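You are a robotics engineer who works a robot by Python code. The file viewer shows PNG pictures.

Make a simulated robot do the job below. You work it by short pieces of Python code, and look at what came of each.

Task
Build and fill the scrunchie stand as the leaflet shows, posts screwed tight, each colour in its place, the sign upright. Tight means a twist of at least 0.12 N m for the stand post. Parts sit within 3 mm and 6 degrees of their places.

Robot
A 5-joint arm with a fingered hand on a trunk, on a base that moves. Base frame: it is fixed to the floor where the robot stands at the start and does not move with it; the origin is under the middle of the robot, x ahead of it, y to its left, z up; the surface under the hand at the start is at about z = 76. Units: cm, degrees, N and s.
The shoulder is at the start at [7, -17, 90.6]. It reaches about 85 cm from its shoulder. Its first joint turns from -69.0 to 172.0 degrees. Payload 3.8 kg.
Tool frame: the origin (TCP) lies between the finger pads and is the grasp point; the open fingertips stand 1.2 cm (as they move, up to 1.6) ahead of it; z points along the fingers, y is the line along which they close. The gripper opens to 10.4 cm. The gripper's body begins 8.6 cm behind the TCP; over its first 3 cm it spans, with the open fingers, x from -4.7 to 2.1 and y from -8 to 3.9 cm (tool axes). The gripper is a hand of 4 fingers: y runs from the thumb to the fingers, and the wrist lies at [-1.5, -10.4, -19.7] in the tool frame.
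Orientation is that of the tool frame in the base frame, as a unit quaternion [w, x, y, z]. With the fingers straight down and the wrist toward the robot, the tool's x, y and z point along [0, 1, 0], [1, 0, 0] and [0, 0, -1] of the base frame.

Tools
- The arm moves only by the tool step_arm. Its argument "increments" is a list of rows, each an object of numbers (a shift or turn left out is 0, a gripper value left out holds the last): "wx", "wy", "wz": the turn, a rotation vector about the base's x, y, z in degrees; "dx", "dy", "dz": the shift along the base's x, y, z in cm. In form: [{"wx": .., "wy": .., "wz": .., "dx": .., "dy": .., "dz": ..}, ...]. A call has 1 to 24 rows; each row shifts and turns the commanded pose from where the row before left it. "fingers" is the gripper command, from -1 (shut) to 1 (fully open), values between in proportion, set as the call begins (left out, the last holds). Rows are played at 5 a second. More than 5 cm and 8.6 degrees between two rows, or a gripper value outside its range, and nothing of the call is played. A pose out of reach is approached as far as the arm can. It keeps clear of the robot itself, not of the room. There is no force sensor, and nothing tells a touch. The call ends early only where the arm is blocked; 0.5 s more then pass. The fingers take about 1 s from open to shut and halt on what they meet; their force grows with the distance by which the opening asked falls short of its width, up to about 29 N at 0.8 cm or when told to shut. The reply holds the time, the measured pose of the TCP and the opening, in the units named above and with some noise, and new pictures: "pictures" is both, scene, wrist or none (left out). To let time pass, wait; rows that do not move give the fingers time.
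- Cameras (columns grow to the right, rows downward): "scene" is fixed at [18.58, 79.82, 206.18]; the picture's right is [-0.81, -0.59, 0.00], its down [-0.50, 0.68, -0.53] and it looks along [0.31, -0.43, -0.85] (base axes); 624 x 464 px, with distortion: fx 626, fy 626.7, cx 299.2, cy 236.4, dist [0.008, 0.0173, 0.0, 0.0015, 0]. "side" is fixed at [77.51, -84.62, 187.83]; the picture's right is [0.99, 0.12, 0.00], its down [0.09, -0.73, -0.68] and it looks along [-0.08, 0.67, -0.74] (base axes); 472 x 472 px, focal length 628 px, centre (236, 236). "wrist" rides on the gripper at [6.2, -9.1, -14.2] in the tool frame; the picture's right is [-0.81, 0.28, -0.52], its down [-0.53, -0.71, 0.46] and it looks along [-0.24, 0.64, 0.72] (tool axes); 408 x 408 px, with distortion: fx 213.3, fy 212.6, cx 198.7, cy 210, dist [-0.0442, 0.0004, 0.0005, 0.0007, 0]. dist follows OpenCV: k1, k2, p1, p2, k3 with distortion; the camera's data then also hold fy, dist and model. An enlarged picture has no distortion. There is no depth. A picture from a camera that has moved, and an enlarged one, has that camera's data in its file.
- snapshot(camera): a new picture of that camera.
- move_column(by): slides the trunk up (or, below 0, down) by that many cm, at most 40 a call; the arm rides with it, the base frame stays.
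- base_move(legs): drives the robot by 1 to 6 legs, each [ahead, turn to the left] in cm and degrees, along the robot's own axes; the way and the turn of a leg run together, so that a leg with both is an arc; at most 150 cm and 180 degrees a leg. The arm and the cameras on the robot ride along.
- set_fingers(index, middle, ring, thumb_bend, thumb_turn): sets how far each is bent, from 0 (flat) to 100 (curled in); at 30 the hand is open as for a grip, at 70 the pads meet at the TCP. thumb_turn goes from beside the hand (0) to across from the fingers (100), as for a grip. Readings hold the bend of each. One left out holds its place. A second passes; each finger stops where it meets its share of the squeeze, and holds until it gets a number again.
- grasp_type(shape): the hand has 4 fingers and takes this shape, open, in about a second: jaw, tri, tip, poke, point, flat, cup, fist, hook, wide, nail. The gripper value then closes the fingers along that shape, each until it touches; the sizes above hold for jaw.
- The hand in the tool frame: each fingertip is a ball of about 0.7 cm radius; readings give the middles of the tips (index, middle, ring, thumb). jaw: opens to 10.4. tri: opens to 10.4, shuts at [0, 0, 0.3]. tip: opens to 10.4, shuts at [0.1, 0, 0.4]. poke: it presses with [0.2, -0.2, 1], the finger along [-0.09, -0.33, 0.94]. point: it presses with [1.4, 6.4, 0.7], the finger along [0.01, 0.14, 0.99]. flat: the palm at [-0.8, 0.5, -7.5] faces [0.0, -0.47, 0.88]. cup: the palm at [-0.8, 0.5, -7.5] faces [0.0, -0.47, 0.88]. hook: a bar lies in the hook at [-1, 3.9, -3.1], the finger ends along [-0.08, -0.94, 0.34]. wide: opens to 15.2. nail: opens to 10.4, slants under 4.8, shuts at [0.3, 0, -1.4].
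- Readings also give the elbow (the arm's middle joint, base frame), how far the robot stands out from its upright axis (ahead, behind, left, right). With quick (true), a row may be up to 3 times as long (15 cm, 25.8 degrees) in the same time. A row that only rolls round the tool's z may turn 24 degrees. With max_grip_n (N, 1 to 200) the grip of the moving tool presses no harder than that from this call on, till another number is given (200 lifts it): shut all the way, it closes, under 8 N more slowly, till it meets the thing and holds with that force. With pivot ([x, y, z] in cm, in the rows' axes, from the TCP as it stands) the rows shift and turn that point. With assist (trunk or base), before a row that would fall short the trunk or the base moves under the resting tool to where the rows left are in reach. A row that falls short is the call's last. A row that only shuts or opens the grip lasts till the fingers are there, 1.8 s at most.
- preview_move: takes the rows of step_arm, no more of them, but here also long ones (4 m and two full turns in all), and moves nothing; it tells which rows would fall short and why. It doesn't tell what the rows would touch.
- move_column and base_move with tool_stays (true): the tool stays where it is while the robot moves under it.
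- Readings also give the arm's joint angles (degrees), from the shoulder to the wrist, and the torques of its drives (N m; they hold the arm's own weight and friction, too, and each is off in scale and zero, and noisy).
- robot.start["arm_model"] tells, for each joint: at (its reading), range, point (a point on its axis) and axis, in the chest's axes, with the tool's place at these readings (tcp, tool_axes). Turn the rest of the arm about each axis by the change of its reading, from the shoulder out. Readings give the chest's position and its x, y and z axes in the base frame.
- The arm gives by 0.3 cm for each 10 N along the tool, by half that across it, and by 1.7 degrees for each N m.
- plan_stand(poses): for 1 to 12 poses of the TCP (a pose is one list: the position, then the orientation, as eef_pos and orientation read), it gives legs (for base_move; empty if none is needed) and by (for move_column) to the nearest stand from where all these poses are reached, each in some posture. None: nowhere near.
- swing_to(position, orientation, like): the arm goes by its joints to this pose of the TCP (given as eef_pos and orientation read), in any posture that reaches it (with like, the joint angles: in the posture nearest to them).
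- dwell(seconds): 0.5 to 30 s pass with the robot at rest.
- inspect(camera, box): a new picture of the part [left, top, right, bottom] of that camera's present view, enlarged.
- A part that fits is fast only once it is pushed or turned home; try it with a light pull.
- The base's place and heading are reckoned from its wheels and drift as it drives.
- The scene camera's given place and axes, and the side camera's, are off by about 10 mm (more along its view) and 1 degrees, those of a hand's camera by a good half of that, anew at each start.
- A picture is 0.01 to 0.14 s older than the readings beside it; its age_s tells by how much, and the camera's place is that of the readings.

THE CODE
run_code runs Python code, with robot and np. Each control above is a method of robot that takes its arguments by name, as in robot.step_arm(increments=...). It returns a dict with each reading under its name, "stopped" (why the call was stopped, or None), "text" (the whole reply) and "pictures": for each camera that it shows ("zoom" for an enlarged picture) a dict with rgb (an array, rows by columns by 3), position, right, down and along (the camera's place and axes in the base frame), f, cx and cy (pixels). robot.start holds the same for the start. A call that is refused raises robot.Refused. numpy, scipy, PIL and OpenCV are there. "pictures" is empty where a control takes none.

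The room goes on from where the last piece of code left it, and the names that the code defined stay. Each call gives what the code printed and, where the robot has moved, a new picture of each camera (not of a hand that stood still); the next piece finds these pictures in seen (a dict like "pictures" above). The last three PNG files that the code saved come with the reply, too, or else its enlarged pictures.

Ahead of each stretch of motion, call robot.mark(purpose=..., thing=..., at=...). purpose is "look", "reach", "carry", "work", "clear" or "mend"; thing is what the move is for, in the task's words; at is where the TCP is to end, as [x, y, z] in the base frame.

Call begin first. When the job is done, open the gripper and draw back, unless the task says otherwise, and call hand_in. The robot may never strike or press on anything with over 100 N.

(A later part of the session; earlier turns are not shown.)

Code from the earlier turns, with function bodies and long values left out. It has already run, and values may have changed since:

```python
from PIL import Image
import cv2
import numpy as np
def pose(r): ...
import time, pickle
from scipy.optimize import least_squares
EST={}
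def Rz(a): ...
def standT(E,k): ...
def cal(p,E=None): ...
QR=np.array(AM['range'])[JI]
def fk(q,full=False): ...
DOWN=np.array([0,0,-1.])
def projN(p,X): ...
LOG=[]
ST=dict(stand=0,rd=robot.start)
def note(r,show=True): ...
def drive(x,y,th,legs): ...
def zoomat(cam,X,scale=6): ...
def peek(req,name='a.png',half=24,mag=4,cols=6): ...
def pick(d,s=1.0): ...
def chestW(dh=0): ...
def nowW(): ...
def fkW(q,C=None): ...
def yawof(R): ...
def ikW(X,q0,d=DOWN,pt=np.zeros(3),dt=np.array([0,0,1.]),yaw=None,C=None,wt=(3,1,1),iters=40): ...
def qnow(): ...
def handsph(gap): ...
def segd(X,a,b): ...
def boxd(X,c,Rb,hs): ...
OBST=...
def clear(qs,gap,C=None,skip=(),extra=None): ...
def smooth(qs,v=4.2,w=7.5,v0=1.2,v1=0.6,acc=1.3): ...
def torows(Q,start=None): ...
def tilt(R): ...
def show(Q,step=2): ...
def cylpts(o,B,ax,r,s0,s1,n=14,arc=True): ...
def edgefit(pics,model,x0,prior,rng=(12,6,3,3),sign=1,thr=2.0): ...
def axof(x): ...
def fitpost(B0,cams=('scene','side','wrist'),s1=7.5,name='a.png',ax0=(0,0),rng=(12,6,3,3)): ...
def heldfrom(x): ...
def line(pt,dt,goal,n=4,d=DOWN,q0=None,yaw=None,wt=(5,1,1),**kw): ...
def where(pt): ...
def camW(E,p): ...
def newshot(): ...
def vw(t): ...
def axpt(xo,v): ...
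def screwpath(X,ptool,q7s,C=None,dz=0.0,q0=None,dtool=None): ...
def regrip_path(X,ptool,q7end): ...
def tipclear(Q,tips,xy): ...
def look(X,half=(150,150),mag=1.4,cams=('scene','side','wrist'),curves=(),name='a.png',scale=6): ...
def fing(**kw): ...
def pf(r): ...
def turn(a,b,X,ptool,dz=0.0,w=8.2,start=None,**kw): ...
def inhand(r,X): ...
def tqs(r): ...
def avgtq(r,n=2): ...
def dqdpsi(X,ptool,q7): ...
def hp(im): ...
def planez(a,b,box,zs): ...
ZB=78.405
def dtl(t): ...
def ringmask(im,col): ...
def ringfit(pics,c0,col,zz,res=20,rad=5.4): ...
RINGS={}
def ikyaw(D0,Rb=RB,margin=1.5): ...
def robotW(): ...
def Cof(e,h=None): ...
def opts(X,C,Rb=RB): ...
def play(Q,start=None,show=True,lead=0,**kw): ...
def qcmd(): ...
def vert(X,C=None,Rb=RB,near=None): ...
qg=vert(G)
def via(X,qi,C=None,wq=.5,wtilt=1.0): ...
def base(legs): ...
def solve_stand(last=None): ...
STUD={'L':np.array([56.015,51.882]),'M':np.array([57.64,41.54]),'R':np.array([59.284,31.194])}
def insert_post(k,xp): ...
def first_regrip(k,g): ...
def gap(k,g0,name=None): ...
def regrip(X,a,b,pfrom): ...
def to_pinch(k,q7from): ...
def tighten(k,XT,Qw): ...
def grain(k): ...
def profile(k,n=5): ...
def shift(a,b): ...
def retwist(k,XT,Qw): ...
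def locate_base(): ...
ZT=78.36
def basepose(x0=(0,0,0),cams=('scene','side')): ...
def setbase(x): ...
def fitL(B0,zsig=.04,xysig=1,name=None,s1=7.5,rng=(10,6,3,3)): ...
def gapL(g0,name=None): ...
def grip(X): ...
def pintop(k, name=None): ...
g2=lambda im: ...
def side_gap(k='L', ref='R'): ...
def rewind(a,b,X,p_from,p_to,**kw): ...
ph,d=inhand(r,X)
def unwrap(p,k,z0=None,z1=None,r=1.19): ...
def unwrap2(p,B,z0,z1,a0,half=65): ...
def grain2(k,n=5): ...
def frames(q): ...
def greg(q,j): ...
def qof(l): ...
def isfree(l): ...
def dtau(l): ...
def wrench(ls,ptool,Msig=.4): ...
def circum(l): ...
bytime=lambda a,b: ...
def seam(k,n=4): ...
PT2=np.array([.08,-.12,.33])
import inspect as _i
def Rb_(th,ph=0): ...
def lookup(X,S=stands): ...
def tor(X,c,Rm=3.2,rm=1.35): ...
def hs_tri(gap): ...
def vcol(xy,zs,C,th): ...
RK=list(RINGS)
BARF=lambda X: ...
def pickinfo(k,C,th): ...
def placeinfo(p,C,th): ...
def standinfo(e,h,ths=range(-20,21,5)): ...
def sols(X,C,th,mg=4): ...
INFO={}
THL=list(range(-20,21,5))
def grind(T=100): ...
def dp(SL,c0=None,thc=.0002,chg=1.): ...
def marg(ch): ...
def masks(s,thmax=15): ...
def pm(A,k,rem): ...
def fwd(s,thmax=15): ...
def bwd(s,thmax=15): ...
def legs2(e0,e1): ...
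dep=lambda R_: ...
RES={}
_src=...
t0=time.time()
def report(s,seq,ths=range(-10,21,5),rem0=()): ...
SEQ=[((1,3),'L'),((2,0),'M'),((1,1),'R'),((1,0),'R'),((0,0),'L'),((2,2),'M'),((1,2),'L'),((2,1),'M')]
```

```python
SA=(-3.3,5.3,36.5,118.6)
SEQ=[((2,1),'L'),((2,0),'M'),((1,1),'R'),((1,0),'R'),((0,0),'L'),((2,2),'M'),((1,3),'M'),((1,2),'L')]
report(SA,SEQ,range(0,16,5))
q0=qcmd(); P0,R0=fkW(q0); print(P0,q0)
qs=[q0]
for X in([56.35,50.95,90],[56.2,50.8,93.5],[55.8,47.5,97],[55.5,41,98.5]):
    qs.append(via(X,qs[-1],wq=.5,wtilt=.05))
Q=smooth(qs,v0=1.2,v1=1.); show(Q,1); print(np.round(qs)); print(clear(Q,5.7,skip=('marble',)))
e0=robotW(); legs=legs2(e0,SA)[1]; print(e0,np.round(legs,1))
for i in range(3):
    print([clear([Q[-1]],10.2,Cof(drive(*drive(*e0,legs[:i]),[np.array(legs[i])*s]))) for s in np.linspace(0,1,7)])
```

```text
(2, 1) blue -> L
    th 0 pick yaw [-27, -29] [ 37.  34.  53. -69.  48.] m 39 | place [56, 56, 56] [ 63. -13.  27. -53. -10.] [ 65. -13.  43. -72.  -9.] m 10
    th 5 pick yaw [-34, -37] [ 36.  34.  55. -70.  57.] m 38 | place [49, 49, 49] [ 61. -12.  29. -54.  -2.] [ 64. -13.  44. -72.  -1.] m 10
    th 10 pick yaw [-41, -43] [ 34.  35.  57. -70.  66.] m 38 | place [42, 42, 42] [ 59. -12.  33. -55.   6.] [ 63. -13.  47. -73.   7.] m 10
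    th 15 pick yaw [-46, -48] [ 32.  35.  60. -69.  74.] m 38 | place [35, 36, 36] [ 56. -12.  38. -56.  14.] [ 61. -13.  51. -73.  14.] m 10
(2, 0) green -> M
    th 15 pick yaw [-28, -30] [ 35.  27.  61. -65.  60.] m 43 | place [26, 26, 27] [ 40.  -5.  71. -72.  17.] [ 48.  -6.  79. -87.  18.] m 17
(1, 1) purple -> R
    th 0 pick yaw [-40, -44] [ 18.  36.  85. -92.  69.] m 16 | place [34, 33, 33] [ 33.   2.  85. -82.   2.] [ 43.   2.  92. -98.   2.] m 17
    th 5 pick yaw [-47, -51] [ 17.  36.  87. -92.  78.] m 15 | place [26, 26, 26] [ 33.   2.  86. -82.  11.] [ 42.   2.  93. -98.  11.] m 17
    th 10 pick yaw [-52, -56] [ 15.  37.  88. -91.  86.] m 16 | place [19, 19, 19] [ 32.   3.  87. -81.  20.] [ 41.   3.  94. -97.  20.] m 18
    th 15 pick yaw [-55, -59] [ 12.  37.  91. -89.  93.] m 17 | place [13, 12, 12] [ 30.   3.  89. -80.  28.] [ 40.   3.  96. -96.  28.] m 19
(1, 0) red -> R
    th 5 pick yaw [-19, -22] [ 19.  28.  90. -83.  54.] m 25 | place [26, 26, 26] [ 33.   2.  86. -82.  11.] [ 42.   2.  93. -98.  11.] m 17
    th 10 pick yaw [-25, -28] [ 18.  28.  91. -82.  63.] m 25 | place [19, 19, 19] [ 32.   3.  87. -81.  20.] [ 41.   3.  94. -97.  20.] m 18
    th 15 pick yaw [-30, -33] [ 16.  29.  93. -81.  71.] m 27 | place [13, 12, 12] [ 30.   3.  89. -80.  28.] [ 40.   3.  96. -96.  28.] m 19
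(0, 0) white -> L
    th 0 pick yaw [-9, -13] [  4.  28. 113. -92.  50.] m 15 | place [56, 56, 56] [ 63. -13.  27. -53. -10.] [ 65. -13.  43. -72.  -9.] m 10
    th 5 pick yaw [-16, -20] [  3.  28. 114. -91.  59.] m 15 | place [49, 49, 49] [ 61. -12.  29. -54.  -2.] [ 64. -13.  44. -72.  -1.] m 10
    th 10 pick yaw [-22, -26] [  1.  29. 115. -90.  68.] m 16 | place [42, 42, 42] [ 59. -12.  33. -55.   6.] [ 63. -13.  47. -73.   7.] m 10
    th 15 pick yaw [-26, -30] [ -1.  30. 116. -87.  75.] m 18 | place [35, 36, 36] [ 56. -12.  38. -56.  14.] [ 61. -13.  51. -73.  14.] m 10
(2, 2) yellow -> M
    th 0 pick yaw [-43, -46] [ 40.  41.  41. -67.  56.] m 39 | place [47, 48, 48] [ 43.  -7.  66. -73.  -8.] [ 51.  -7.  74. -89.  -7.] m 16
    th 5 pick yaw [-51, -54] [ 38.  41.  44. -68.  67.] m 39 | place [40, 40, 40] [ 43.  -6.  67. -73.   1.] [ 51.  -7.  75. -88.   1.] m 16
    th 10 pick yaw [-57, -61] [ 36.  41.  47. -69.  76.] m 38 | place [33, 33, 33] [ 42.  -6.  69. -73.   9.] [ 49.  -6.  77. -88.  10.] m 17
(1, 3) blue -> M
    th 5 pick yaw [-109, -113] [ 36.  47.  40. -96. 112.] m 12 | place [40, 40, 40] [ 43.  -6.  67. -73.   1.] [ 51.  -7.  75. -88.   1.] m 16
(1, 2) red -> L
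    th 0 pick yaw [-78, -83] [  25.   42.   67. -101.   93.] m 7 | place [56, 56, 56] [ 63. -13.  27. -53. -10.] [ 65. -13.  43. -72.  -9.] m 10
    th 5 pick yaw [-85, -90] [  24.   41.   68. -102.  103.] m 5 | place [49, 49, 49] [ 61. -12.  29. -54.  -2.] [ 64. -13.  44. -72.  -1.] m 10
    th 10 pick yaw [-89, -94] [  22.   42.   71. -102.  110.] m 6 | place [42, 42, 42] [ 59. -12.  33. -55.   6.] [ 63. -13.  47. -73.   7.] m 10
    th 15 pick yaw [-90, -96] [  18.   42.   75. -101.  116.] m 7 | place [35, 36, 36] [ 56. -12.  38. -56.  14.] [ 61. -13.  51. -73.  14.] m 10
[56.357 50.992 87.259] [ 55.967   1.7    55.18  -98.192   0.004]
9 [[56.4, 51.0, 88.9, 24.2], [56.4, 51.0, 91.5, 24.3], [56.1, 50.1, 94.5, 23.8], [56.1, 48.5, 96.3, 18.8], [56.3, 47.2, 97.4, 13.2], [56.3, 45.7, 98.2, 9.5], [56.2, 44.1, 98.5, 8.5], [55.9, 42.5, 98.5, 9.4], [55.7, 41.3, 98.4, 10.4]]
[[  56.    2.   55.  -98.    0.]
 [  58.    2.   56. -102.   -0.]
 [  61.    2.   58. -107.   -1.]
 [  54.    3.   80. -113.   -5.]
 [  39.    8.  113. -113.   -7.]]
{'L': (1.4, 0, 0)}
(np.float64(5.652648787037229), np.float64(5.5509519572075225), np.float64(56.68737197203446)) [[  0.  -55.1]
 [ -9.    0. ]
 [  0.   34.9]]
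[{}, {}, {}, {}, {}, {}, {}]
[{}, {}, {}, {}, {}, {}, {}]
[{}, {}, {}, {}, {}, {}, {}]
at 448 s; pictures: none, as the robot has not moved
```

```python
qs=[q0,np.array([58,1.7,55.7,-102,0.]),np.array([60.5,1.7,57.5,-106,0.]),np.array([60,4.5,66,-106,3.])]
Q=smooth(qs,v0=1.2,v1=1.); show(Q,1); print(clear(Q,5.7,skip=('marble',)))
cl=[clear([Q[-1]],10.2,Cof(drive(*drive(*e0,legs[:i]),[np.array(legs[i])*s]))) for i in range(3) for s in np.linspace(0,1,13)]; print([c for c in cl if c])
assert all(v[0]>2.5 for c in cl for v in c.values())
robot.mark(purpose='clear',thing='left stand post',at=fkW(Q[-1])[0].round(1).tolist())
r=play(Q,start=ST['cmd'],lead=7,fingers=0.1,max_grip_n=8)
```

```text
5 [[56.2, 50.8, 89.0, 25.1], [56.1, 50.7, 92.0, 25.5], [57.2, 50.9, 94.4, 21.8], [58.4, 50.6, 95.8, 18.8], [59.2, 50.3, 96.6, 16.9]]
{'L': (1.2, 0, 0)}
[{'shelf': (5.0, 0, 13)}, {'leafsup': (5.6, 0, 4), 'shelf': (3.4, 0, 13)}, {'leaflet': (5.1, 0, 4), 'leafsup': (4.2, 0, 4), 'shelf': (5.3, 0, 13)}, {'leaflet': (3.1, 0, 4), 'leafsup': (3.9, 0, 0)}, {'leaflet': (2.0, 0, 5)}, {'leaflet': (4.8, 0, 2)}]
Traceback (most recent call last):
  File "code126", line 4, in <module>
    assert all(v[0]>2.5 for c in cl for v in c.values())
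           ~~~^^^^^^^^^^^^^^^^^^^^^^^^^^^^^^^^^^^^^^^^^^
AssertionError
at 448 s; pictures: none, as the robot has not moved
```

```python
qs=[q0,np.array([58,1.7,55.7,-102,0.]),np.array([60.5,1.7,58.5,-106,0.]),np.array([57,4,72,-110,2.]),np.array([48,8,91,-110,5.])]
Q=smooth(qs,v0=1.2,v1=1.); show(Q,1); print(clear(Q,5.7,skip=('marble',)),clear(Q[3:],5.7,skip=('marble',)))
cl=[clear([Q[-1]],10.2,Cof(drive(*drive(*e0,legs[:i]),[np.array(legs[i])*s]))) for i in range(3) for s in np.linspace(0,1,13)]; print([c for c in cl if c])
assert all(v[0]>2.5 for c in cl for v in c.values())
robot.mark(purpose='clear',thing='left stand post',at=fkW(Q[-1])[0].round(1).tolist())
r=play(Q,start=ST['cmd'],lead=7,fingers=0.1,max_grip_n=8)
```

```text
7 [[56.2, 50.8, 88.9, 25.1], [56.3, 50.9, 91.7, 24.8], [56.8, 50.1, 94.9, 21.7], [57.9, 48.8, 96.5, 16.6], [58.6, 47.6, 97.1, 12.5], [59.0, 46.3, 97.1, 9.5], [59.2, 45.2, 96.8, 7.9]]
{'L': (1.2, 0, 0), 'M': (5.4, 6, 9)} {'L': (4.3, 0, 0), 'M': (5.4, 3, 9)}
[{'M': (5.7, 0, 9)}, {'R': (5.9, 0, 9)}, {'leafsup': (5.6, 0, 4)}, {'leaflet': (5.0, 0, 4)}]
t 452.3 gap 5.7 q [  48.2    7.9   90.8 -110.     5. ] tq [16.06  1.63  4.25  0.44 -0.03] err [ 0.01  0.02 -0.02] [ 0.05  0.08 -0.03] world [59.22 45.23 96.82] yaw 46.0
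at 452 s; pictures: scene, wrist, side
```

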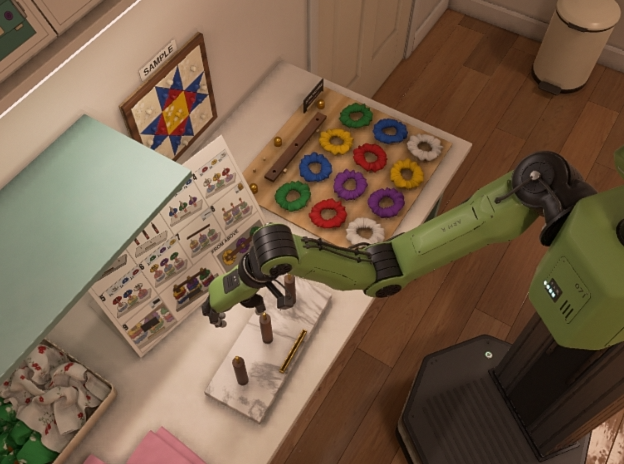

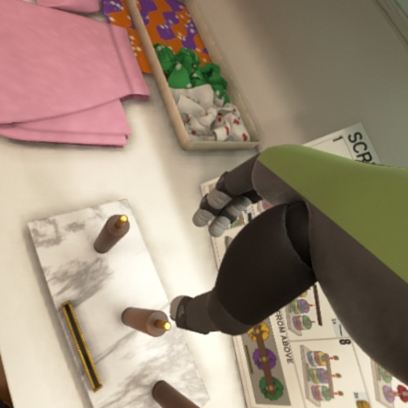

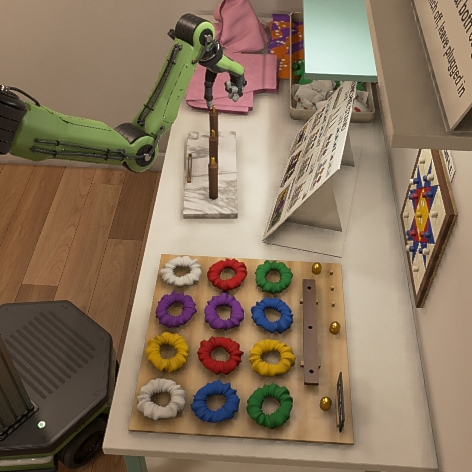

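```python
for l in LOG:
    if l.get('shape')=='tri' and l['finger_gap']<2.6:
        Rm,t=standT(EST,l['stand']); P=Rm@np.array(l['eef_pos'])+t; k=min('LMR',key=lambda k:np.hypot(*(P[:2]-STUD[k])))
        R=Rm@pose(l)[1]
        if P[2]<89.5: print(l['t'],l['stand'],k,P.round(1),'tilt',round(tilt(R)),'q7',l['joint angles'][6],'tq7',l['joint torques'][6],'gap',l['finger_gap'],*wrench([l],PT2,.3))
```

```text
12.6 1 R [90.   0.9 86.7] tilt 0 q7 -1.4 tq7 0.02 gap 1.55 [-0.6  0.6  1.3] [-0.05  0.01] CW twist -0.04 +- 0.22
19.7 1 M [57.8 41.7 89.4] tilt 1 q7 1.1 tq7 0.05 gap 1.38 [ 0.7 -0.7  2.7] [0.01 0.27] CW twist -0.04 +- 0.21
20.9 1 M [57.6 41.7 88.7] tilt 1 q7 1.1 tq7 0.07 gap 1.38 [ 1.4 -0.8  1.8] [0.01 0.3 ] CW twist -0.02 +- 0.21
21.7 1 M [57.7 41.7 88.5] tilt 1 q7 1.2 tq7 -0.07 gap 1.46 [ 1.2 -0.8 -4.2] [0.01 0.21] CW twist -0.12 +- 0.21
151.9 1 M [57.8 41.5 87.6] tilt 21 q7 -25.9 tq7 0.11 gap 1.61 [-2.5  2.6  0.2] [-0.   -0.08] CW twist -0.05 +- 0.11
153.5 1 M [58.  41.7 87.8] tilt 14 q7 -0.1 tq7 0.32 gap 1.44 [-1.6  3.5 -0.3] [-0.   -0.04] CW twist 0.17 +- 0.12
155.1 1 M [58.  41.4 87.7] tilt 18 q7 25.6 tq7 0.54 gap 1.42 [ 3.4  7.  -1.3] [0.02 0.25] CW twist 0.23 +- 0.12
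163.0 1 R [89.6  5.3 86.6] tilt 0 q7 39.0 tq7 0.09 gap 1.31 [-0.1 -0.5 -0.6] [-0.04 -0.02] CW twist 0.03 +- 0.19
171.5 2 R [59.7 31.3 89.5] tilt 0 q7 2.9 tq7 0.09 gap 1.22 [ 0.2 -0.5 -0.1] [-0.   -0.15] CW twist 0.03 +- 0.21
172.9 2 R [59.7 31.4 88.6] tilt 1 q7 4.1 tq7 0.05 gap 1.24 [-0.  -0.8 -2.7] [0.   0.04] CW twist 0.04 +- 0.21
276.5 2 R [59.2 31.4 87.8] tilt 20 q7 -25.9 tq7 0.02 gap 1.74 [-1.9 -2.5  1.3] [ 0.   -0.21] CW twist 0.08 +- 0.11
279.2 2 R [59.4 31.5 87.7] tilt 19 q7 25.6 tq7 0.09 gap 1.6 [-3.  -4.1  2. ] [0.   0.05] CW twist 0.22 +- 0.12
279.7 2 R [59.5 31.4 87.7] tilt 19 q7 25.7 tq7 0.13 gap 1.61 [-2.7 -4.   0.6] [0.   0.12] CW twist 0.27 +- 0.12
280.2 2 R [59.5 31.4 87.7] tilt 19 q7 25.6 tq7 0.07 gap 1.61 [-3.  -3.6  1.2] [0.   0.12] CW twist 0.20 +- 0.12
286.1 2 R [59.3 31.4 87.8] tilt 21 q7 -25.7 tq7 0.0 gap 1.96 [-0.6 -0.2 -0.2] [ 0.   -0.08] CW twist -0.04 +- 0.11
288.8 2 R [59.9 31.6 87.9] tilt 19 q7 26.0 tq7 -0.62 gap 1.05 [-12.7 -12.3  -1.8] [0.   0.15] CW twist 0.05 +- 0.12
299.2 3 R [89.5  9.7 86.6] tilt 0 q7 33.4 tq7 0.05 gap 1.59 [ 0.2 -1.  -0.8] [-0.01 -0.  ] CW twist -0.03 +- 0.19
308.7 4 L [56.2 51.6 89.4] tilt 2 q7 4.1 tq7 0.07 gap 1.32 [ 0.  -1.5 -0.6] [-0.  -0.1] CW twist 0.06 +- 0.22
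309.8 4 L [56.3 51.5 88.6] tilt 2 q7 4.1 tq7 0.11 gap 1.32 [ 2.3  0.2 -4.4] [0.   0.03] CW twist 0.04 +- 0.22
435.9 4 L [56.  51.8 87.6] tilt 20 q7 -25.9 tq7 0.03 gap 1.57 [-2.2  0.5 -0.1] [ 0.   -0.14] CW twist -0.05 +- 0.11
437.6 4 L [56.  51.7 87.9] tilt 15 q7 -0.3 tq7 0.09 gap 1.32 [ 0.  -5.9  2. ] [0.   0.08] CW twist 0.26 +- 0.12
439.3 4 L [56.7 51.8 88.1] tilt 18 q7 25.9 tq7 -0.48 gap 0.87 [-13.6  -9.5  -0.8] [-0.01 -0.08] CW twist 0.14 +- 0.12
445.1 4 L [56.3 51.  87.2] tilt 27 q7 -29.8 tq7 0.05 gap 1.99 [-2.3  2.2 -0.7] [ 0.   -0.06] CW twist -0.09 +- 0.08
447.0 4 L [56.4 51.1 87.3] tilt 23 q7 -0.4 tq7 0.37 gap 1.54 [-3.2  6.2  0.7] [0.   0.03] CW twist 0.14 +- 0.08
447.5 4 L [56.2 51.2 87.3] tilt 23 q7 -0.2 tq7 0.48 gap 1.64 [-0.8  8.1 -1.1] [0.01 0.1 ] CW twist 0.15 +- 0.08
448.0 4 L [56.2 51.2 87.3] tilt 23 q7 -0.3 tq7 0.6 gap 1.63 [-0.9  9.1 -1. ] [0.01 0.13] CW twist 0.23 +- 0.08
at 452 s; pictures: none, as the robot has not moved
```

```python
robot.mark(purpose='reach',thing='blue scrunchie',at=[77.0,-4.3,78.3])
legs=legs2(robotW(),SA)[1]; legs[0][1]-=.4; legs[2][1]+=.4; print(legs)
r=base(legs); print(robotW(),nowW()[0]); newshot()
print(peek(dict(wrist=['hole1','hole2','hole3','brdFL','brdNL','bFR','bNR','bFL','bNL'],scene=['Hs1','Hs2','Hs3','Hs4'],side=['Hs1','Hs2','Hs3','Hs4']),half=32,mag=3,cols=7))
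```

```text
[[0, np.float64(-55.48610723473835)], [np.float64(-8.957666039446588), 0], [0, np.float64(35.2987534471818)]]
t 457.7 None [-2.95, 5.5, 36.0] [-2.91, 5.52, 118.55]
(np.float64(-3.2616454696622794), np.float64(5.163178361227264), np.float64(36.91302235759541)) [60.559 24.362 96.93 ]
['wr:hole1', 'wr:hole2', 'wr:hole3', 'wr:brdFL', 'wr:bFR', 'wr:bNR', 'wr:bFL', 'sc:Hs1', 'sc:Hs2', 'sc:Hs3', 'sc:Hs4', 'si:Hs1', 'si:Hs2', 'si:Hs3', 'si:Hs4']
at 458 s; pictures: scene, wrist, side, a.png
```

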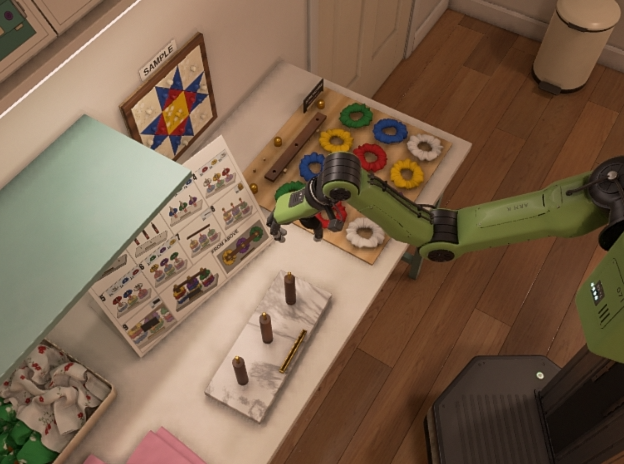

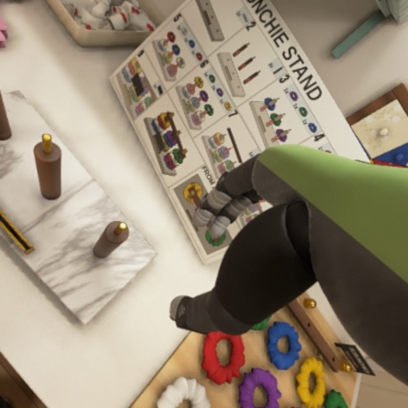

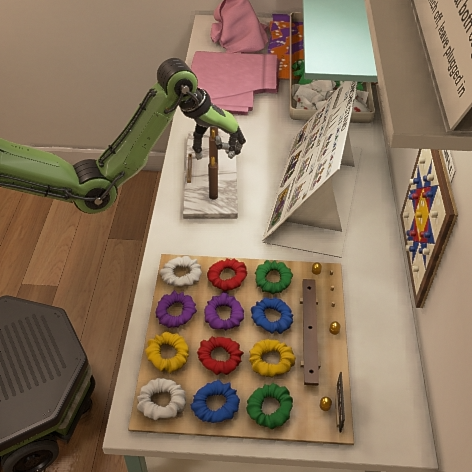

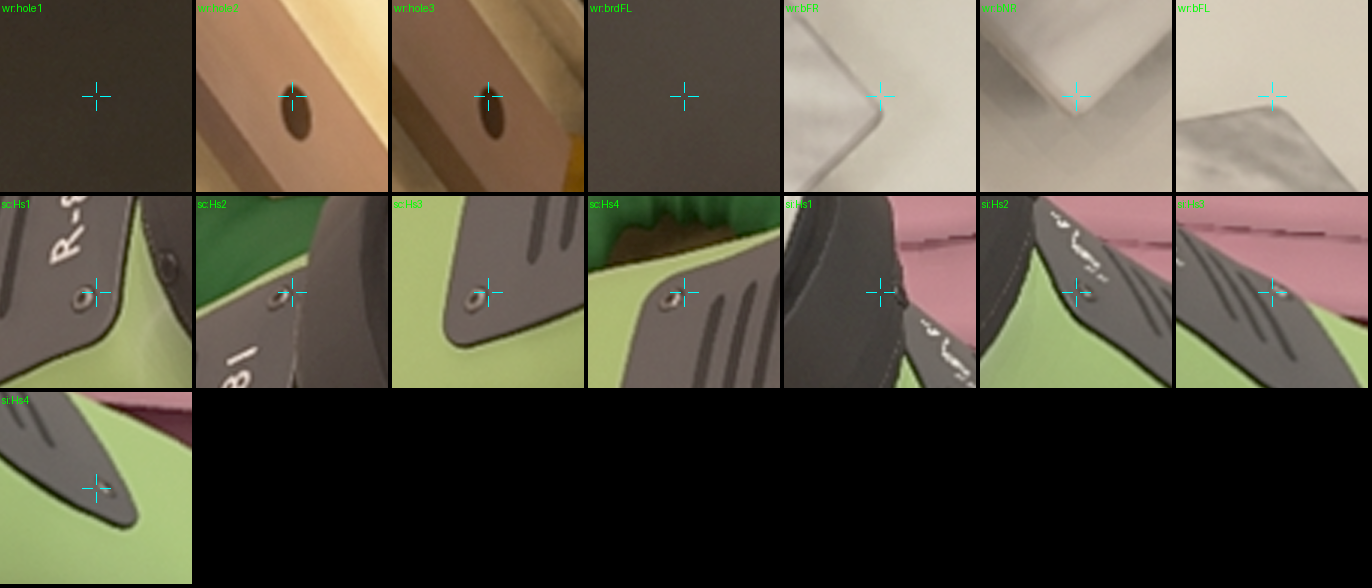

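```python
pick({'wr:hole2':(4,17),'wr:hole3':(3,17),'wr:bFR':(6,20,2),'wr:bNR':(0,21,2),'wr:bFL':(6,8,2),'sc:Hs1':(-14,6),'sc:Hs2':(-14,6),'sc:Hs3':(-13,7),'sc:Hs4':(-15,6),'si:Hs2':(11,3,1.2),'si:Hs3':(10,1,1.2),'si:Hs4':(10,2,1.2)},.8)
solve_stand(); print(robotW(),nowW()[0])
a=robot.inspect(camera='wrist',box=[100,10,260,170])['pictures']['zoom']['rgb']; b=robot.inspect(camera='wrist',box=[200,0,360,160])['pictures']['zoom']['rgb']
im=np.hstack([cv2.resize(x,None,fx=1.7,fy=1.7,interpolation=cv2.INTER_CUBIC) for x in(a,b)]); Image.fromarray(im).save('a.png')
```

```text
stand 5 [-0.49  0.8 ] 1.1 change [0.11 0.11] resid max 1.0 bFR shot [ 0.    0.   -0.06]
(np.float64(-3.110941911327072), np.float64(5.114692647095516), np.float64(37.062313243664796)) [60.66 24.48 96.93]
at 458 s; pictures: a.png
```

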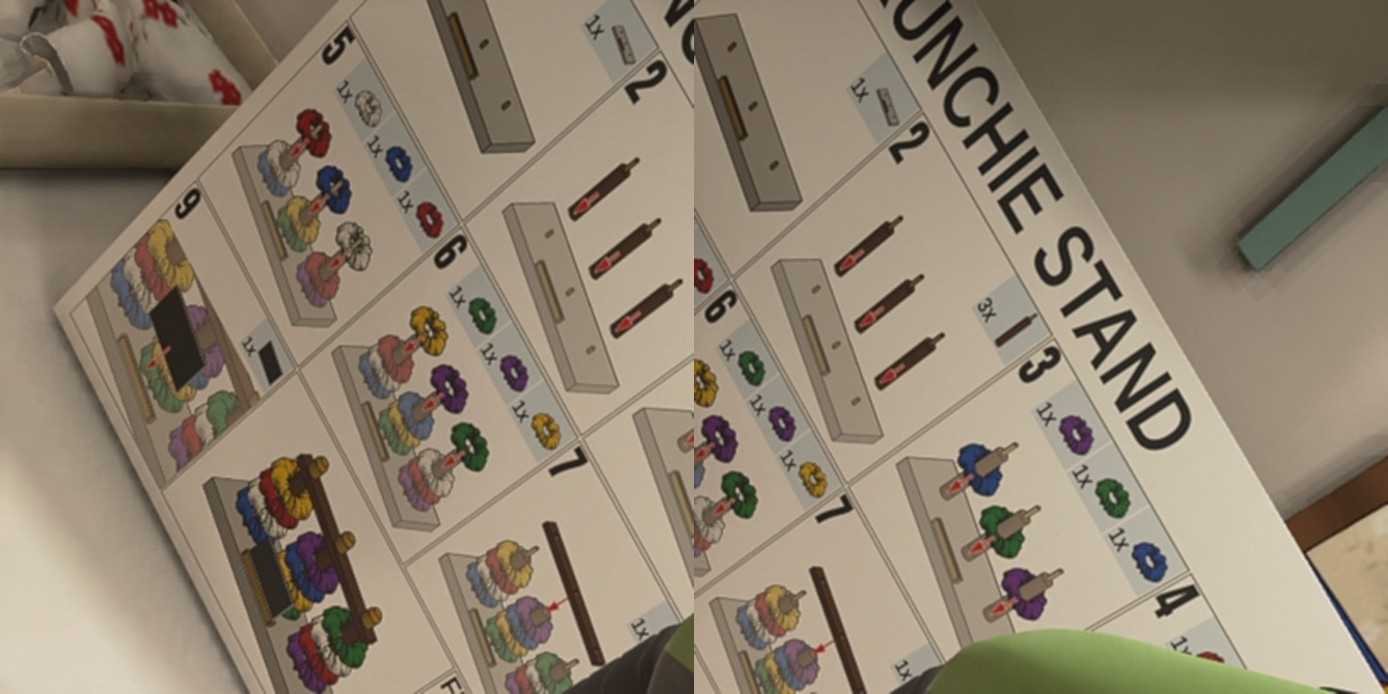

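```python
bp=basepose(ST['bp']); print(ST['bp'])
for k in 'LMR': 
    try: print(k,STUD[k].round(3)); fitL([*STUD[k],ZB],zsig=.003,s1=7.5)
    except Exception as e: print(e)
U8=Rz(np.radians(8.17)); SLOT=np.r_[STUD['M'],79.3]+U8@[-5.3,0,0]
look(SLOT,half=(200,200),mag=1.15)
```

```text
base pose [ 0.049 -1.109 -0.858] rms 0.67 [65496, 21705]
[ 0.008 -1.066 -0.776]
L [56.163 50.837]
post bottom [56.208 50.784 78.405] lean [ 0.14 -0.01] 0.01 [42, 17]
M [57.648 40.474]
post bottom [57.686 40.422 78.405] lean [ 0.1  -0.01] 0.04 [42, 25]
R [59.152 30.107]
post bottom [59.149 30.066 78.405] lean [ 0.24 -0.2 ] 0.02 [42, 28]
at 458 s; pictures: a.png
```

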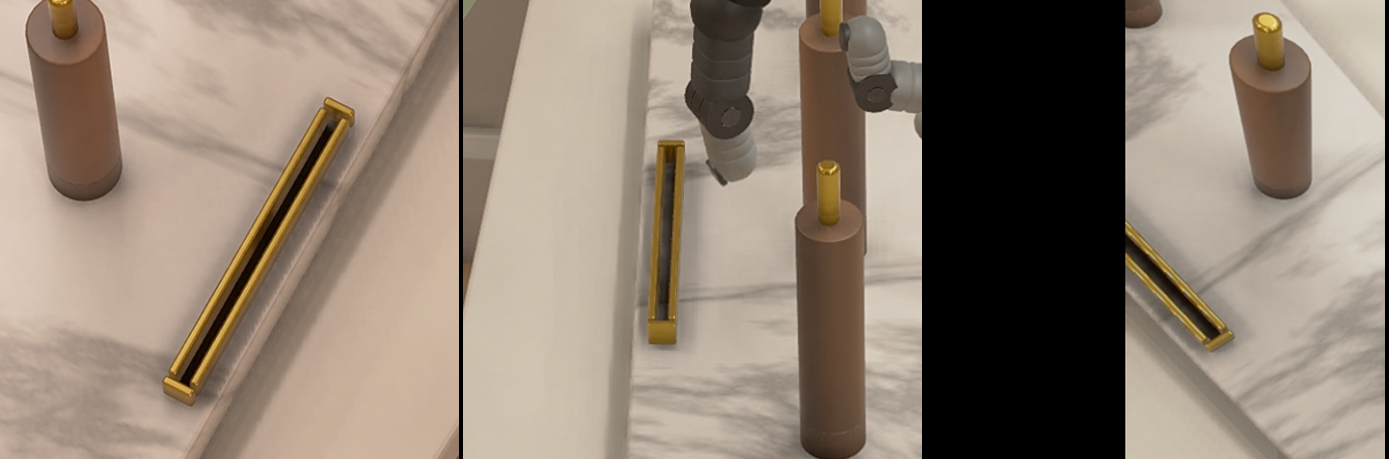

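```python
setbase(bp); ROWN=8.95+bp[2]; print(ROWN,np.degrees(np.arctan2(*(STUD['L']-STUD['R'])[::-1]))-90)
def plane(p,O,eu,ev,ur,vr,res=40):
    us=np.arange(ur[0],ur[1],np.sign(ur[1]-ur[0])/res); vs=np.arange(vr[0],vr[1],np.sign(vr[1]-vr[0])/res); V_,U_=np.meshgrid(vs,us,indexing='ij')
    uv=projN(p,np.array(O)+U_.reshape(-1,1)*eu+V_.reshape(-1,1)*ev).astype(np.float32).reshape(*U_.shape,2)
    return cv2.remap(p['rgb'],uv[...,0],uv[...,1],cv2.INTER_CUBIC)
def ticks(im,ur,vr,res,step=1.):
    im=im.copy(); su,sv=np.sign(ur[1]-ur[0]),np.sign(vr[1]-vr[0])
    for u in np.arange(np.ceil(min(ur)/step)*step,max(ur),step):
        x=int(round((u-ur[0])*su*res)); cv2.line(im,(x,0),(x,8),(0,255,255),1); cv2.putText(im,'%g'%round(u,2),(x+2,18),0,.33,(0,255,255))
        for v in np.arange(np.ceil(min(vr)/step)*step,max(vr),step): cv2.circle(im,(x,int(round((v-vr[0])*sv*res))),1,(0,255,255),-1)
    for v in np.arange(np.ceil(min(vr)/step)*step,max(vr),step):
        y=int(round((v-vr[0])*sv*res)); cv2.putText(im,'%g'%round(v,2),(2,y+3),0,.33,(0,255,255))
    return im
def ax8(): U=Rz(np.radians(ROWN)); return U[:,0],U[:,1]
en,er=ax8(); PSL=[cal(zoomat(c,SLOT,6)) for c in('scene','side')]+[cal(zoomat('wrist',SLOT,3))]
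ims=[]
for zz in(79.2,79.6):
    for p in PSL: ims.append(ticks(plane(p,np.r_[STUD['M'],zz],er,en,(6.5,-6.5),(-4.2,-6.4),80),(6.5,-6.5),(-4.2,-6.4),80))
Image.fromarray(np.vstack(ims)).save('a.png')
```

```text
8.092434086445726 8.121744846271241
at 458 s; pictures: a.png
```

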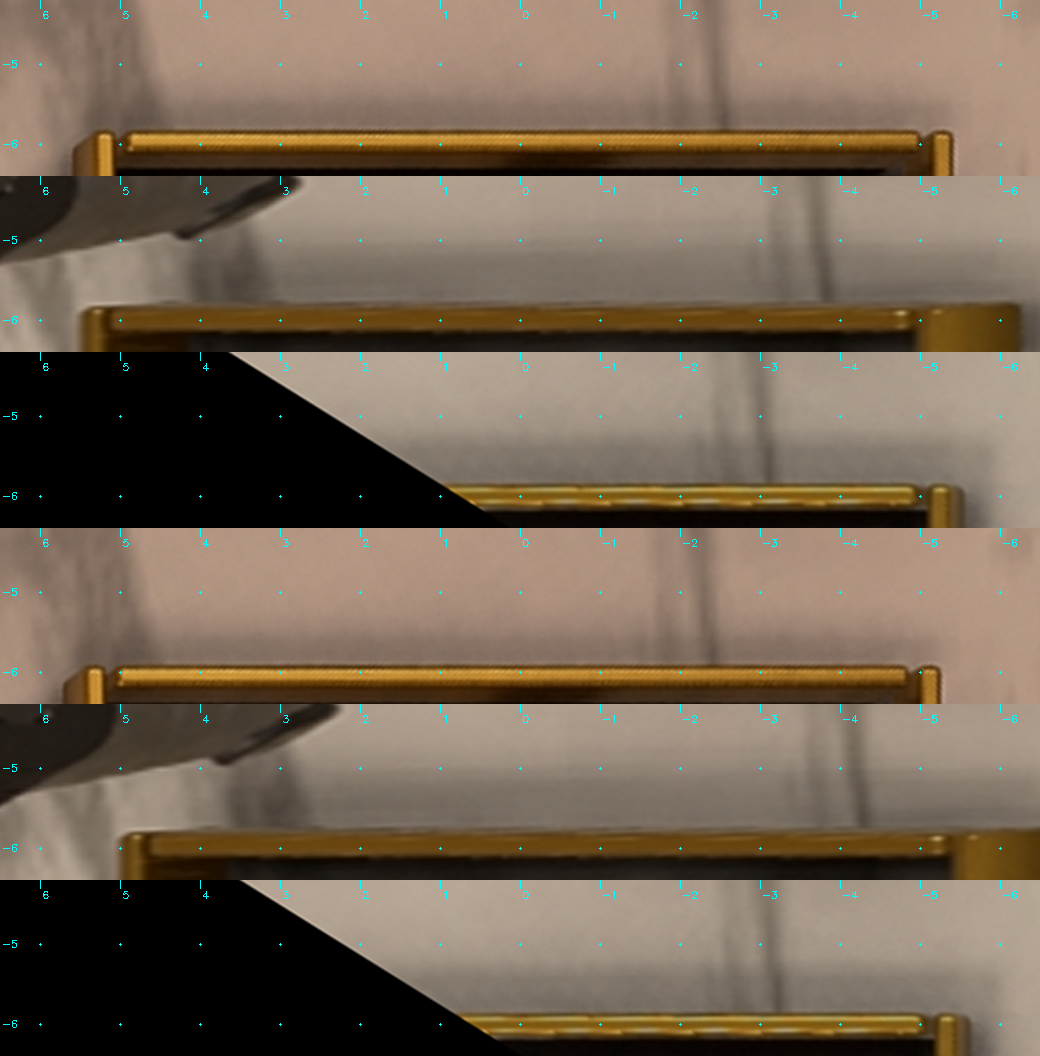

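```python
ims=[]
for p in PSL: ims.append(ticks(plane(p,np.r_[STUD['M'],79.25],er,en,(6.5,-6.5),(-5.3,-7.7),100),(6.5,-6.5),(-5.3,-7.7),100,.5))
Image.fromarray(np.vstack(ims)).save('a.png')
```

```text
at 458 s; pictures: a.png
```

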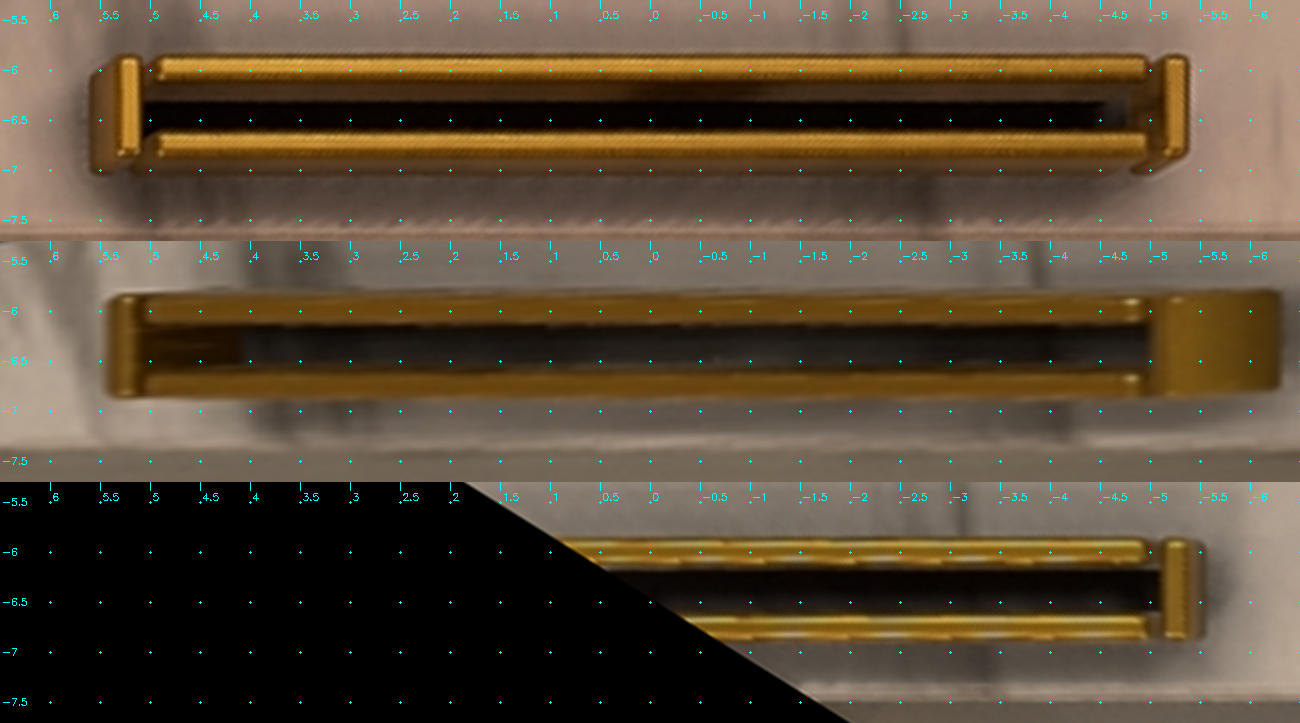

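```python
SLOTN,SLOTR,SLOTZ=-6.37,-.02,79.27
LEFT=set(RK); STACK={'L':[],'M':[],'R':[]}; TH_R=2.35
def ringsob(X,skip=()):
    d=np.full(len(X),99.)
    for k in LEFT:
        if k not in skip and k!=ST.get('tgt'): d=np.minimum(d,tor(X,np.r_[RINGS[k]['c'],78.1]))
    return d
def stacksob(X):
    d=np.full(len(X),99.)
    for p,s in STACK.items():
        for i in range(len(s)): d=np.minimum(d,tor(X,np.r_[STUD[p],ZT+TH_R*(i+.5)],3.3,1.25))
    return d
OBST['rings']=ringsob; OBST['stacks']=stacksob; OBST['bar']=BARF
OBST['marble']=lambda X:boxd(X,np.r_[STUD['M']+ax8()[0][:2]*-.9,77.25],Rz(np.radians(ROWN)),[6.7,16.5,1.11])
OBST['table']=lambda X:boxd(X,np.array([74.5,41,73.9]),Rz(np.radians(3.57)),[30.7,76,2.3])
OBST['board']=lambda X:boxd(X,np.array([72.,-9.5,76.45]),Rz(np.radians(3.6)),[22,22.5,.4])
OBST['sign']=lambda X:boxd(X,np.array([91.5,-23.75,79.3]),Rz(np.radians(3.6)),[.5,5.2,2.5])
OBST['caps']=lambda X:np.min([segd(X,[*c,77.5],[*c,78.6])-1.2 for c in[(86,10),(89.3,-4.7),(88.5,-23.7)]],0)
def postob(k): return lambda X:np.minimum(segd(X,[*STUD[k],ZT],[*STUD[k],87.9])-1.25,segd(X,[*STUD[k],ZT],[*STUD[k],90.8])-.4)
for k in 'LMR': OBST[k]=postob(k)
handsph0=handsph; handsph=hs_tri
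def ringsph(th):
    a=np.linspace(0,2*np.pi,17)[:-1]; return np.c_[np.c_[3.2*np.cos(a),3.2*np.sin(a),0*a-.15]@Rb_(th),0*a+1.35]
def qat(X,th,near,C=None):
    q,ep,et,_=ikW(X,near,DOWN,dt=Rb_(th).T@DOWN,C=C,wt=(5,1,1))
    if ep>.03 or et>.3: print('  ik residual',np.round(X,1),round(ep,2),round(et,2))
    return q
def viath(X,qi,th,wq=.5,wtilt=.4,C=None):
    c,Rc=C or chestW(); Xg=Rc.T@(np.array(X,float)-c); dt=Rb_(th).T@DOWN
    def f(q): P,R=fk(q); return np.r_[(P-Xg)*10,(R@dt)[:2]*57.3*wtilt,(q-qi)*wq]
    return least_squares(f,np.clip(qi,QR[:,0]+5.1,QR[:,1]-5.1),bounds=(QR[:,0]+5,QR[:,1]-5)).x
def transit(qA,qB,th,cA,cB,n=7,C=None,wtilt=.4):
    """joint waypoints between qA and qB along a Bezier curve with control offsets cA, cB"""
    c,Rc=C or chestW(); A,B=c+Rc@fk(qA)[0],c+Rc@fk(qB)[0]; out=[]; ss=np.linspace(0,1,201)[:,None]
    Bz=(1-ss)**3*A+3*(1-ss)**2*ss*(A+cA)+3*(1-ss)*ss**2*(B+cB)+ss**3*B; L_=np.r_[0,np.cumsum(np.linalg.norm(np.diff(Bz,axis=0),axis=1))]; L_/=L_[-1]
    Lh=np.r_[0,np.cumsum(np.linalg.norm(np.diff(Bz[:,:2],axis=0),axis=1))]; Lh/=Lh[-1]
    for u in [.04]+list(np.linspace(0,1,n+2)[1:-1])+[.96]:
        i=np.searchsorted(L_,u); w=.5*(u+Lh[i]); out.append(viath(Bz[i],qA+(qB-qA)*w,th,C=C,wtilt=wtilt*(1+2*(2*u-1)**4)))
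    return out
def pickq(k,th,zg=None):
    o=[ch for b,ch in pickinfo(k,chestW(),th) if not b&LEFT]
    if not o: print('  blocked by',[b&LEFT for b,ch in pickinfo(k,chestW(),th)]); o=[ch for b,ch in pickinfo(k,chestW(),th)]
    q=max(o,key=marg)[0][1]; zg=78.2+.9*abs(np.sin(np.radians(th))) if zg is None else zg; qs=[]
    for z_ in(zg,zg+1.8,zg+3.6): q=qat([*RINGS[k]['c'],z_],th,q); qs.append(q)
    return qs
def jumps(Q): return np.abs(np.diff(Q,axis=0)).max(0).round(1), min((Q-QR[:,0]).min(),(QR[:,1]-Q).min()).round(1)
k=(2,1); th=5; ST['tgt']=k
qg=pickq(k,th); q0=qnow(); d=fkW(qg[2])[0]-fkW(q0)[0]
Q=smooth([q0]+transit(q0,qg[2],th,d*[.25,.4,0]+[0,0,-2],np.array([0,0,8.])+d*[-.1,-.1,0])+qg[::-1],v=4.6,w=8,v0=1.5,v1=.7); show(Q,1); print(clear(Q,10.2),jumps(Q)); print(Q.round())
print(robot.preview_move(increments=torows(Q))['text'])
```

```text
blocked by []
Traceback (most recent call last):
  File "code134", line 48, in <module>
    qg=pickq(k,th); q0=qnow(); d=fkW(qg[2])[0]-fkW(q0)[0]
  File "code134", line 43, in pickq
    q=max(o,key=marg)[0][1]; zg=78.2+.9*abs(np.sin(np.radians(th))) if zg is None else zg; qs=[]
      ~~~^^^^^^^^^^^^
ValueError: max() iterable argument is empty
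at 458 s; pictures: none, as the robot has not moved
```

```python
exec(_i.getsource(pickinfo).replace("skip=('rings','table','marble')","skip=('rings','table','marble','board','bar','stacks','caps','sign')"))
exec(_i.getsource(placeinfo).replace("skip=('rings','table','marble','L','M','R')","skip=('rings','table','marble','L','M','R','stacks','board')"))
k=(2,1); th=5; ST['tgt']=k
qg=pickq(k,th); q0=qnow(); d=fkW(qg[2])[0]-fkW(q0)[0]
Q=smooth([q0]+transit(q0,qg[2],th,d*[.25,.4,0]+[0,0,-2],np.array([0,0,8.])+d*[-.1,-.1,0])+qg[::-1],v=4.6,w=8,v0=1.5,v1=.7); show(Q,1); print(clear(Q,10.2),jumps(Q)); print(Q.round())
print(robot.preview_move(increments=torows(Q))['text'])
```

```text
14 [[60.6, 24.6, 96.9, 5.6], [60.8, 23.9, 96.7, 2.9], [62.3, 20.6, 96.1, 4.2], [64.1, 16.9, 95.2, 6.5], [65.9, 13.5, 94.2, 7.3], [67.8, 10.2, 93.0, 7.0], [69.9, 6.9, 91.6, 5.9], [72.0, 3.6, 89.9, 4.1], [74.0, 0.5, 87.8, 2.0], [75.6, -2.0, 85.5, 2.8], [76.7, -3.7, 83.2, 4.5], [77.0, -4.4, 81.0, 5.0], [77.0, -4.3, 79.3, 5.0], [77.0, -4.3, 78.3, 5.0]]
{'rings': (1.5, 13, 10), 'table': (1.0, 13, 4), 'bar': (0.7, 13, 0), 'board': (0.3, 13, 4), 'caps': (5.4, 13, 0)} (array([2.3, 4.2, 5.2, 6.3, 6.5]), np.float64(5.8))
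[[  47.    8.   93. -109.    8.]
 [  45.    9.   96. -108.   13.]
 [  44.   13.   96. -109.   16.]
 [  44.   17.   93. -109.   20.]
 [  43.   21.   90. -108.   25.]
 [  42.   25.   87. -106.   30.]
 [  41.   28.   83. -103.   36.]
 [  40.   31.   78.  -98.   43.]
 [  39.   34.   73.  -92.   49.]
 [  38.   35.   68.  -86.   55.]
 [  37.   36.   63.  -80.   58.]
 [  36.   36.   59.  -76.   59.]
 [  36.   35.   57.  -73.   59.]
 [  35.   35.   56.  -71.   59.]]
every row is in reach
fingertips at the last pose, as now bent (base frame): [[80.3, -6.7, 77.9], [79.4, -8.1, 77.8], [74.6, -7.4, 83.6], [74.0, -3.2, 77.9]]
at 458 s; pictures: scene, wrist, side
```

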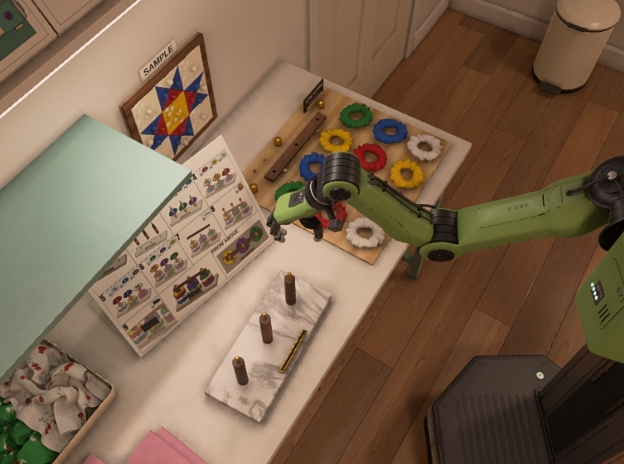

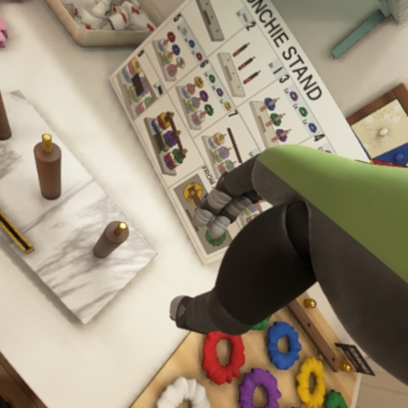

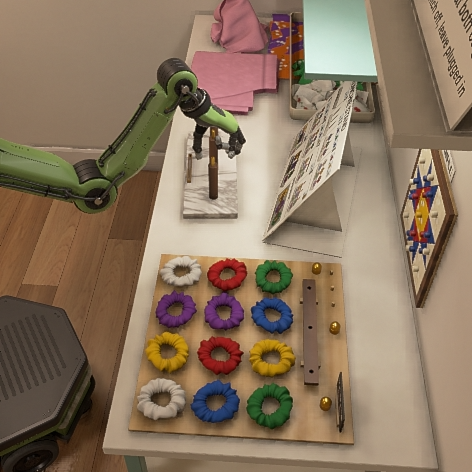

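```python
Q=smooth([q0]+transit(q0,qg[2],th,d*[.25,.4,0]+[0,0,-2],np.array([0,0,8.])+d*[-.1,-.1,0])+[qg[2]],v=4.6,w=8,v0=1.5,v1=.9)
robot.mark(purpose='reach',thing='blue scrunchie',at=[*RINGS[k]['c'].round(1),78.3])
r=play(Q,fingers=1.0); newshot(); print(r['fingertips'],r['bend'])
def ringcurves(c,R=np.eye(3)):
    a=np.linspace(0,2*np.pi,49); return [np.array(c)+np.c_[rr*np.cos(a),rr*np.sin(a),0*a]@R.T for rr in(4.35,1.85)]
c=np.r_[RINGS[k]['c'],78.1]; look(c,half=(200,200),mag=1.15,curves=ringcurves(c))
```

```text
t 461.2 gap 9.61 q [ 36.6  35.9  60.5 -77.3  59.3] tq [14.07  9.72  5.34  0.45  0.12] err [-0.11  0.01  0.02] [-0.06 -0.12  0.07] world [76.89 -4.28 81.9 ] yaw -37.4
[[0.88, 5.9, 0.28], [-0.79, 5.89, 0.45], [-2.48, -0.63, -5.65], [0.03, -5.87, 0.16]] [31.0, 30.0, 95.0, 34.0, 97.0]
at 462 s; pictures: scene, wrist, side, a.png
```

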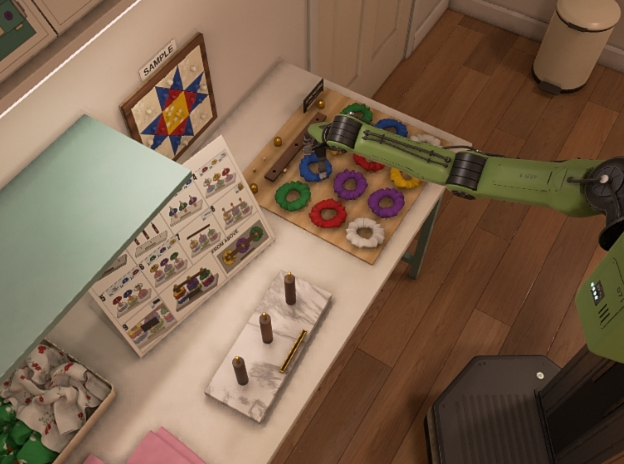

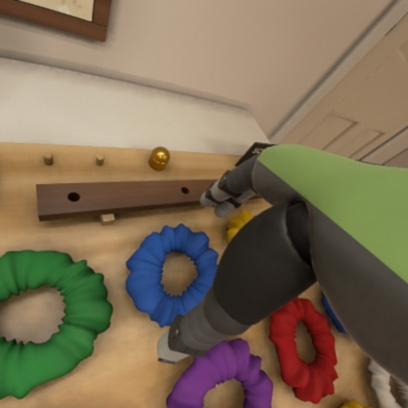

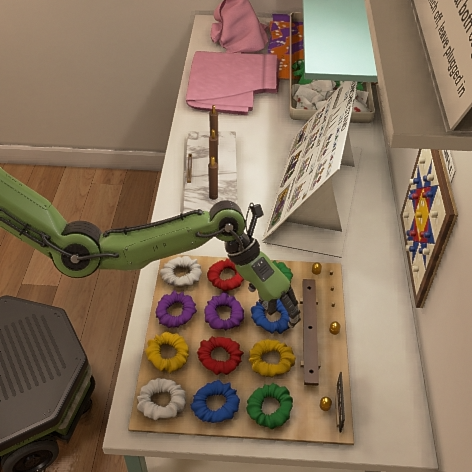

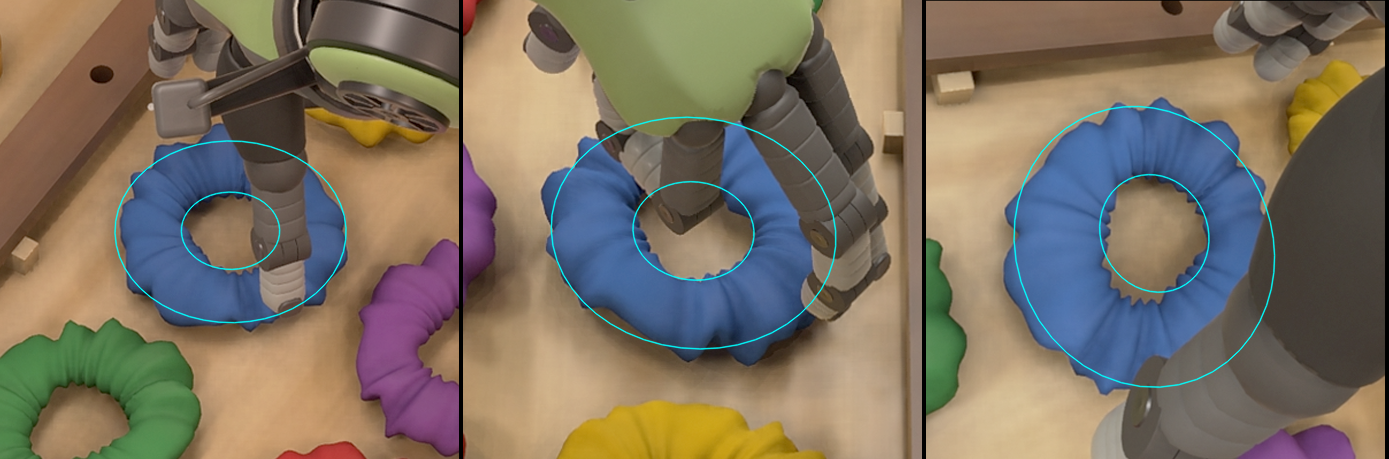

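```python
Q=smooth(qg[::-1],v=3,v0=1.2,v1=.7); r=play(Q); print(r['fingertips'],r['bend'])
r=note(robot.step_arm(increments=[{}],fingers=-1,max_grip_n=8)); print(r['fingertips'],r['bend'],nowW()[0]); newshot()
look(c,half=(200,200),mag=1.15,curves=ringcurves(c))
```

```text
t 464.6 gap 9.61 q [ 35.7  34.8  55.3 -70.5  58.3] tq [12.46  9.25  5.37  0.49  0.18] err [ 0.06  0.11 -0.02] [0.03 0.   0.09] world [77.05 -4.21 78.26] yaw -35.1
[[0.88, 5.9, 0.28], [-0.79, 5.89, 0.45], [-2.48, -0.63, -5.65], [0.03, -5.87, 0.16]] [31.0, 30.0, 95.0, 34.0, 97.0]
t 465.7 stopped None P [77.08, -5.34, 78.23] gap 8.01 q [35.7, 34.7, 55.2, -70.4, 58.3] tq [13.39, 8.95, 5.17, 0.33, 0.07]
    ["joints allow a turn about the tool's z of: [0.0, 0.0]"]
[[0.92, 4.78, 0.4], [-0.87, 5.03, 0.36], [-2.48, -0.63, -5.65], [-0.05, -4.72, 0.37]] [39.0, 37.0, 95.0, 40.0, 99.0] [77.072 -4.211 78.23 ]
at 466 s; pictures: scene, wrist, side, a.png
```

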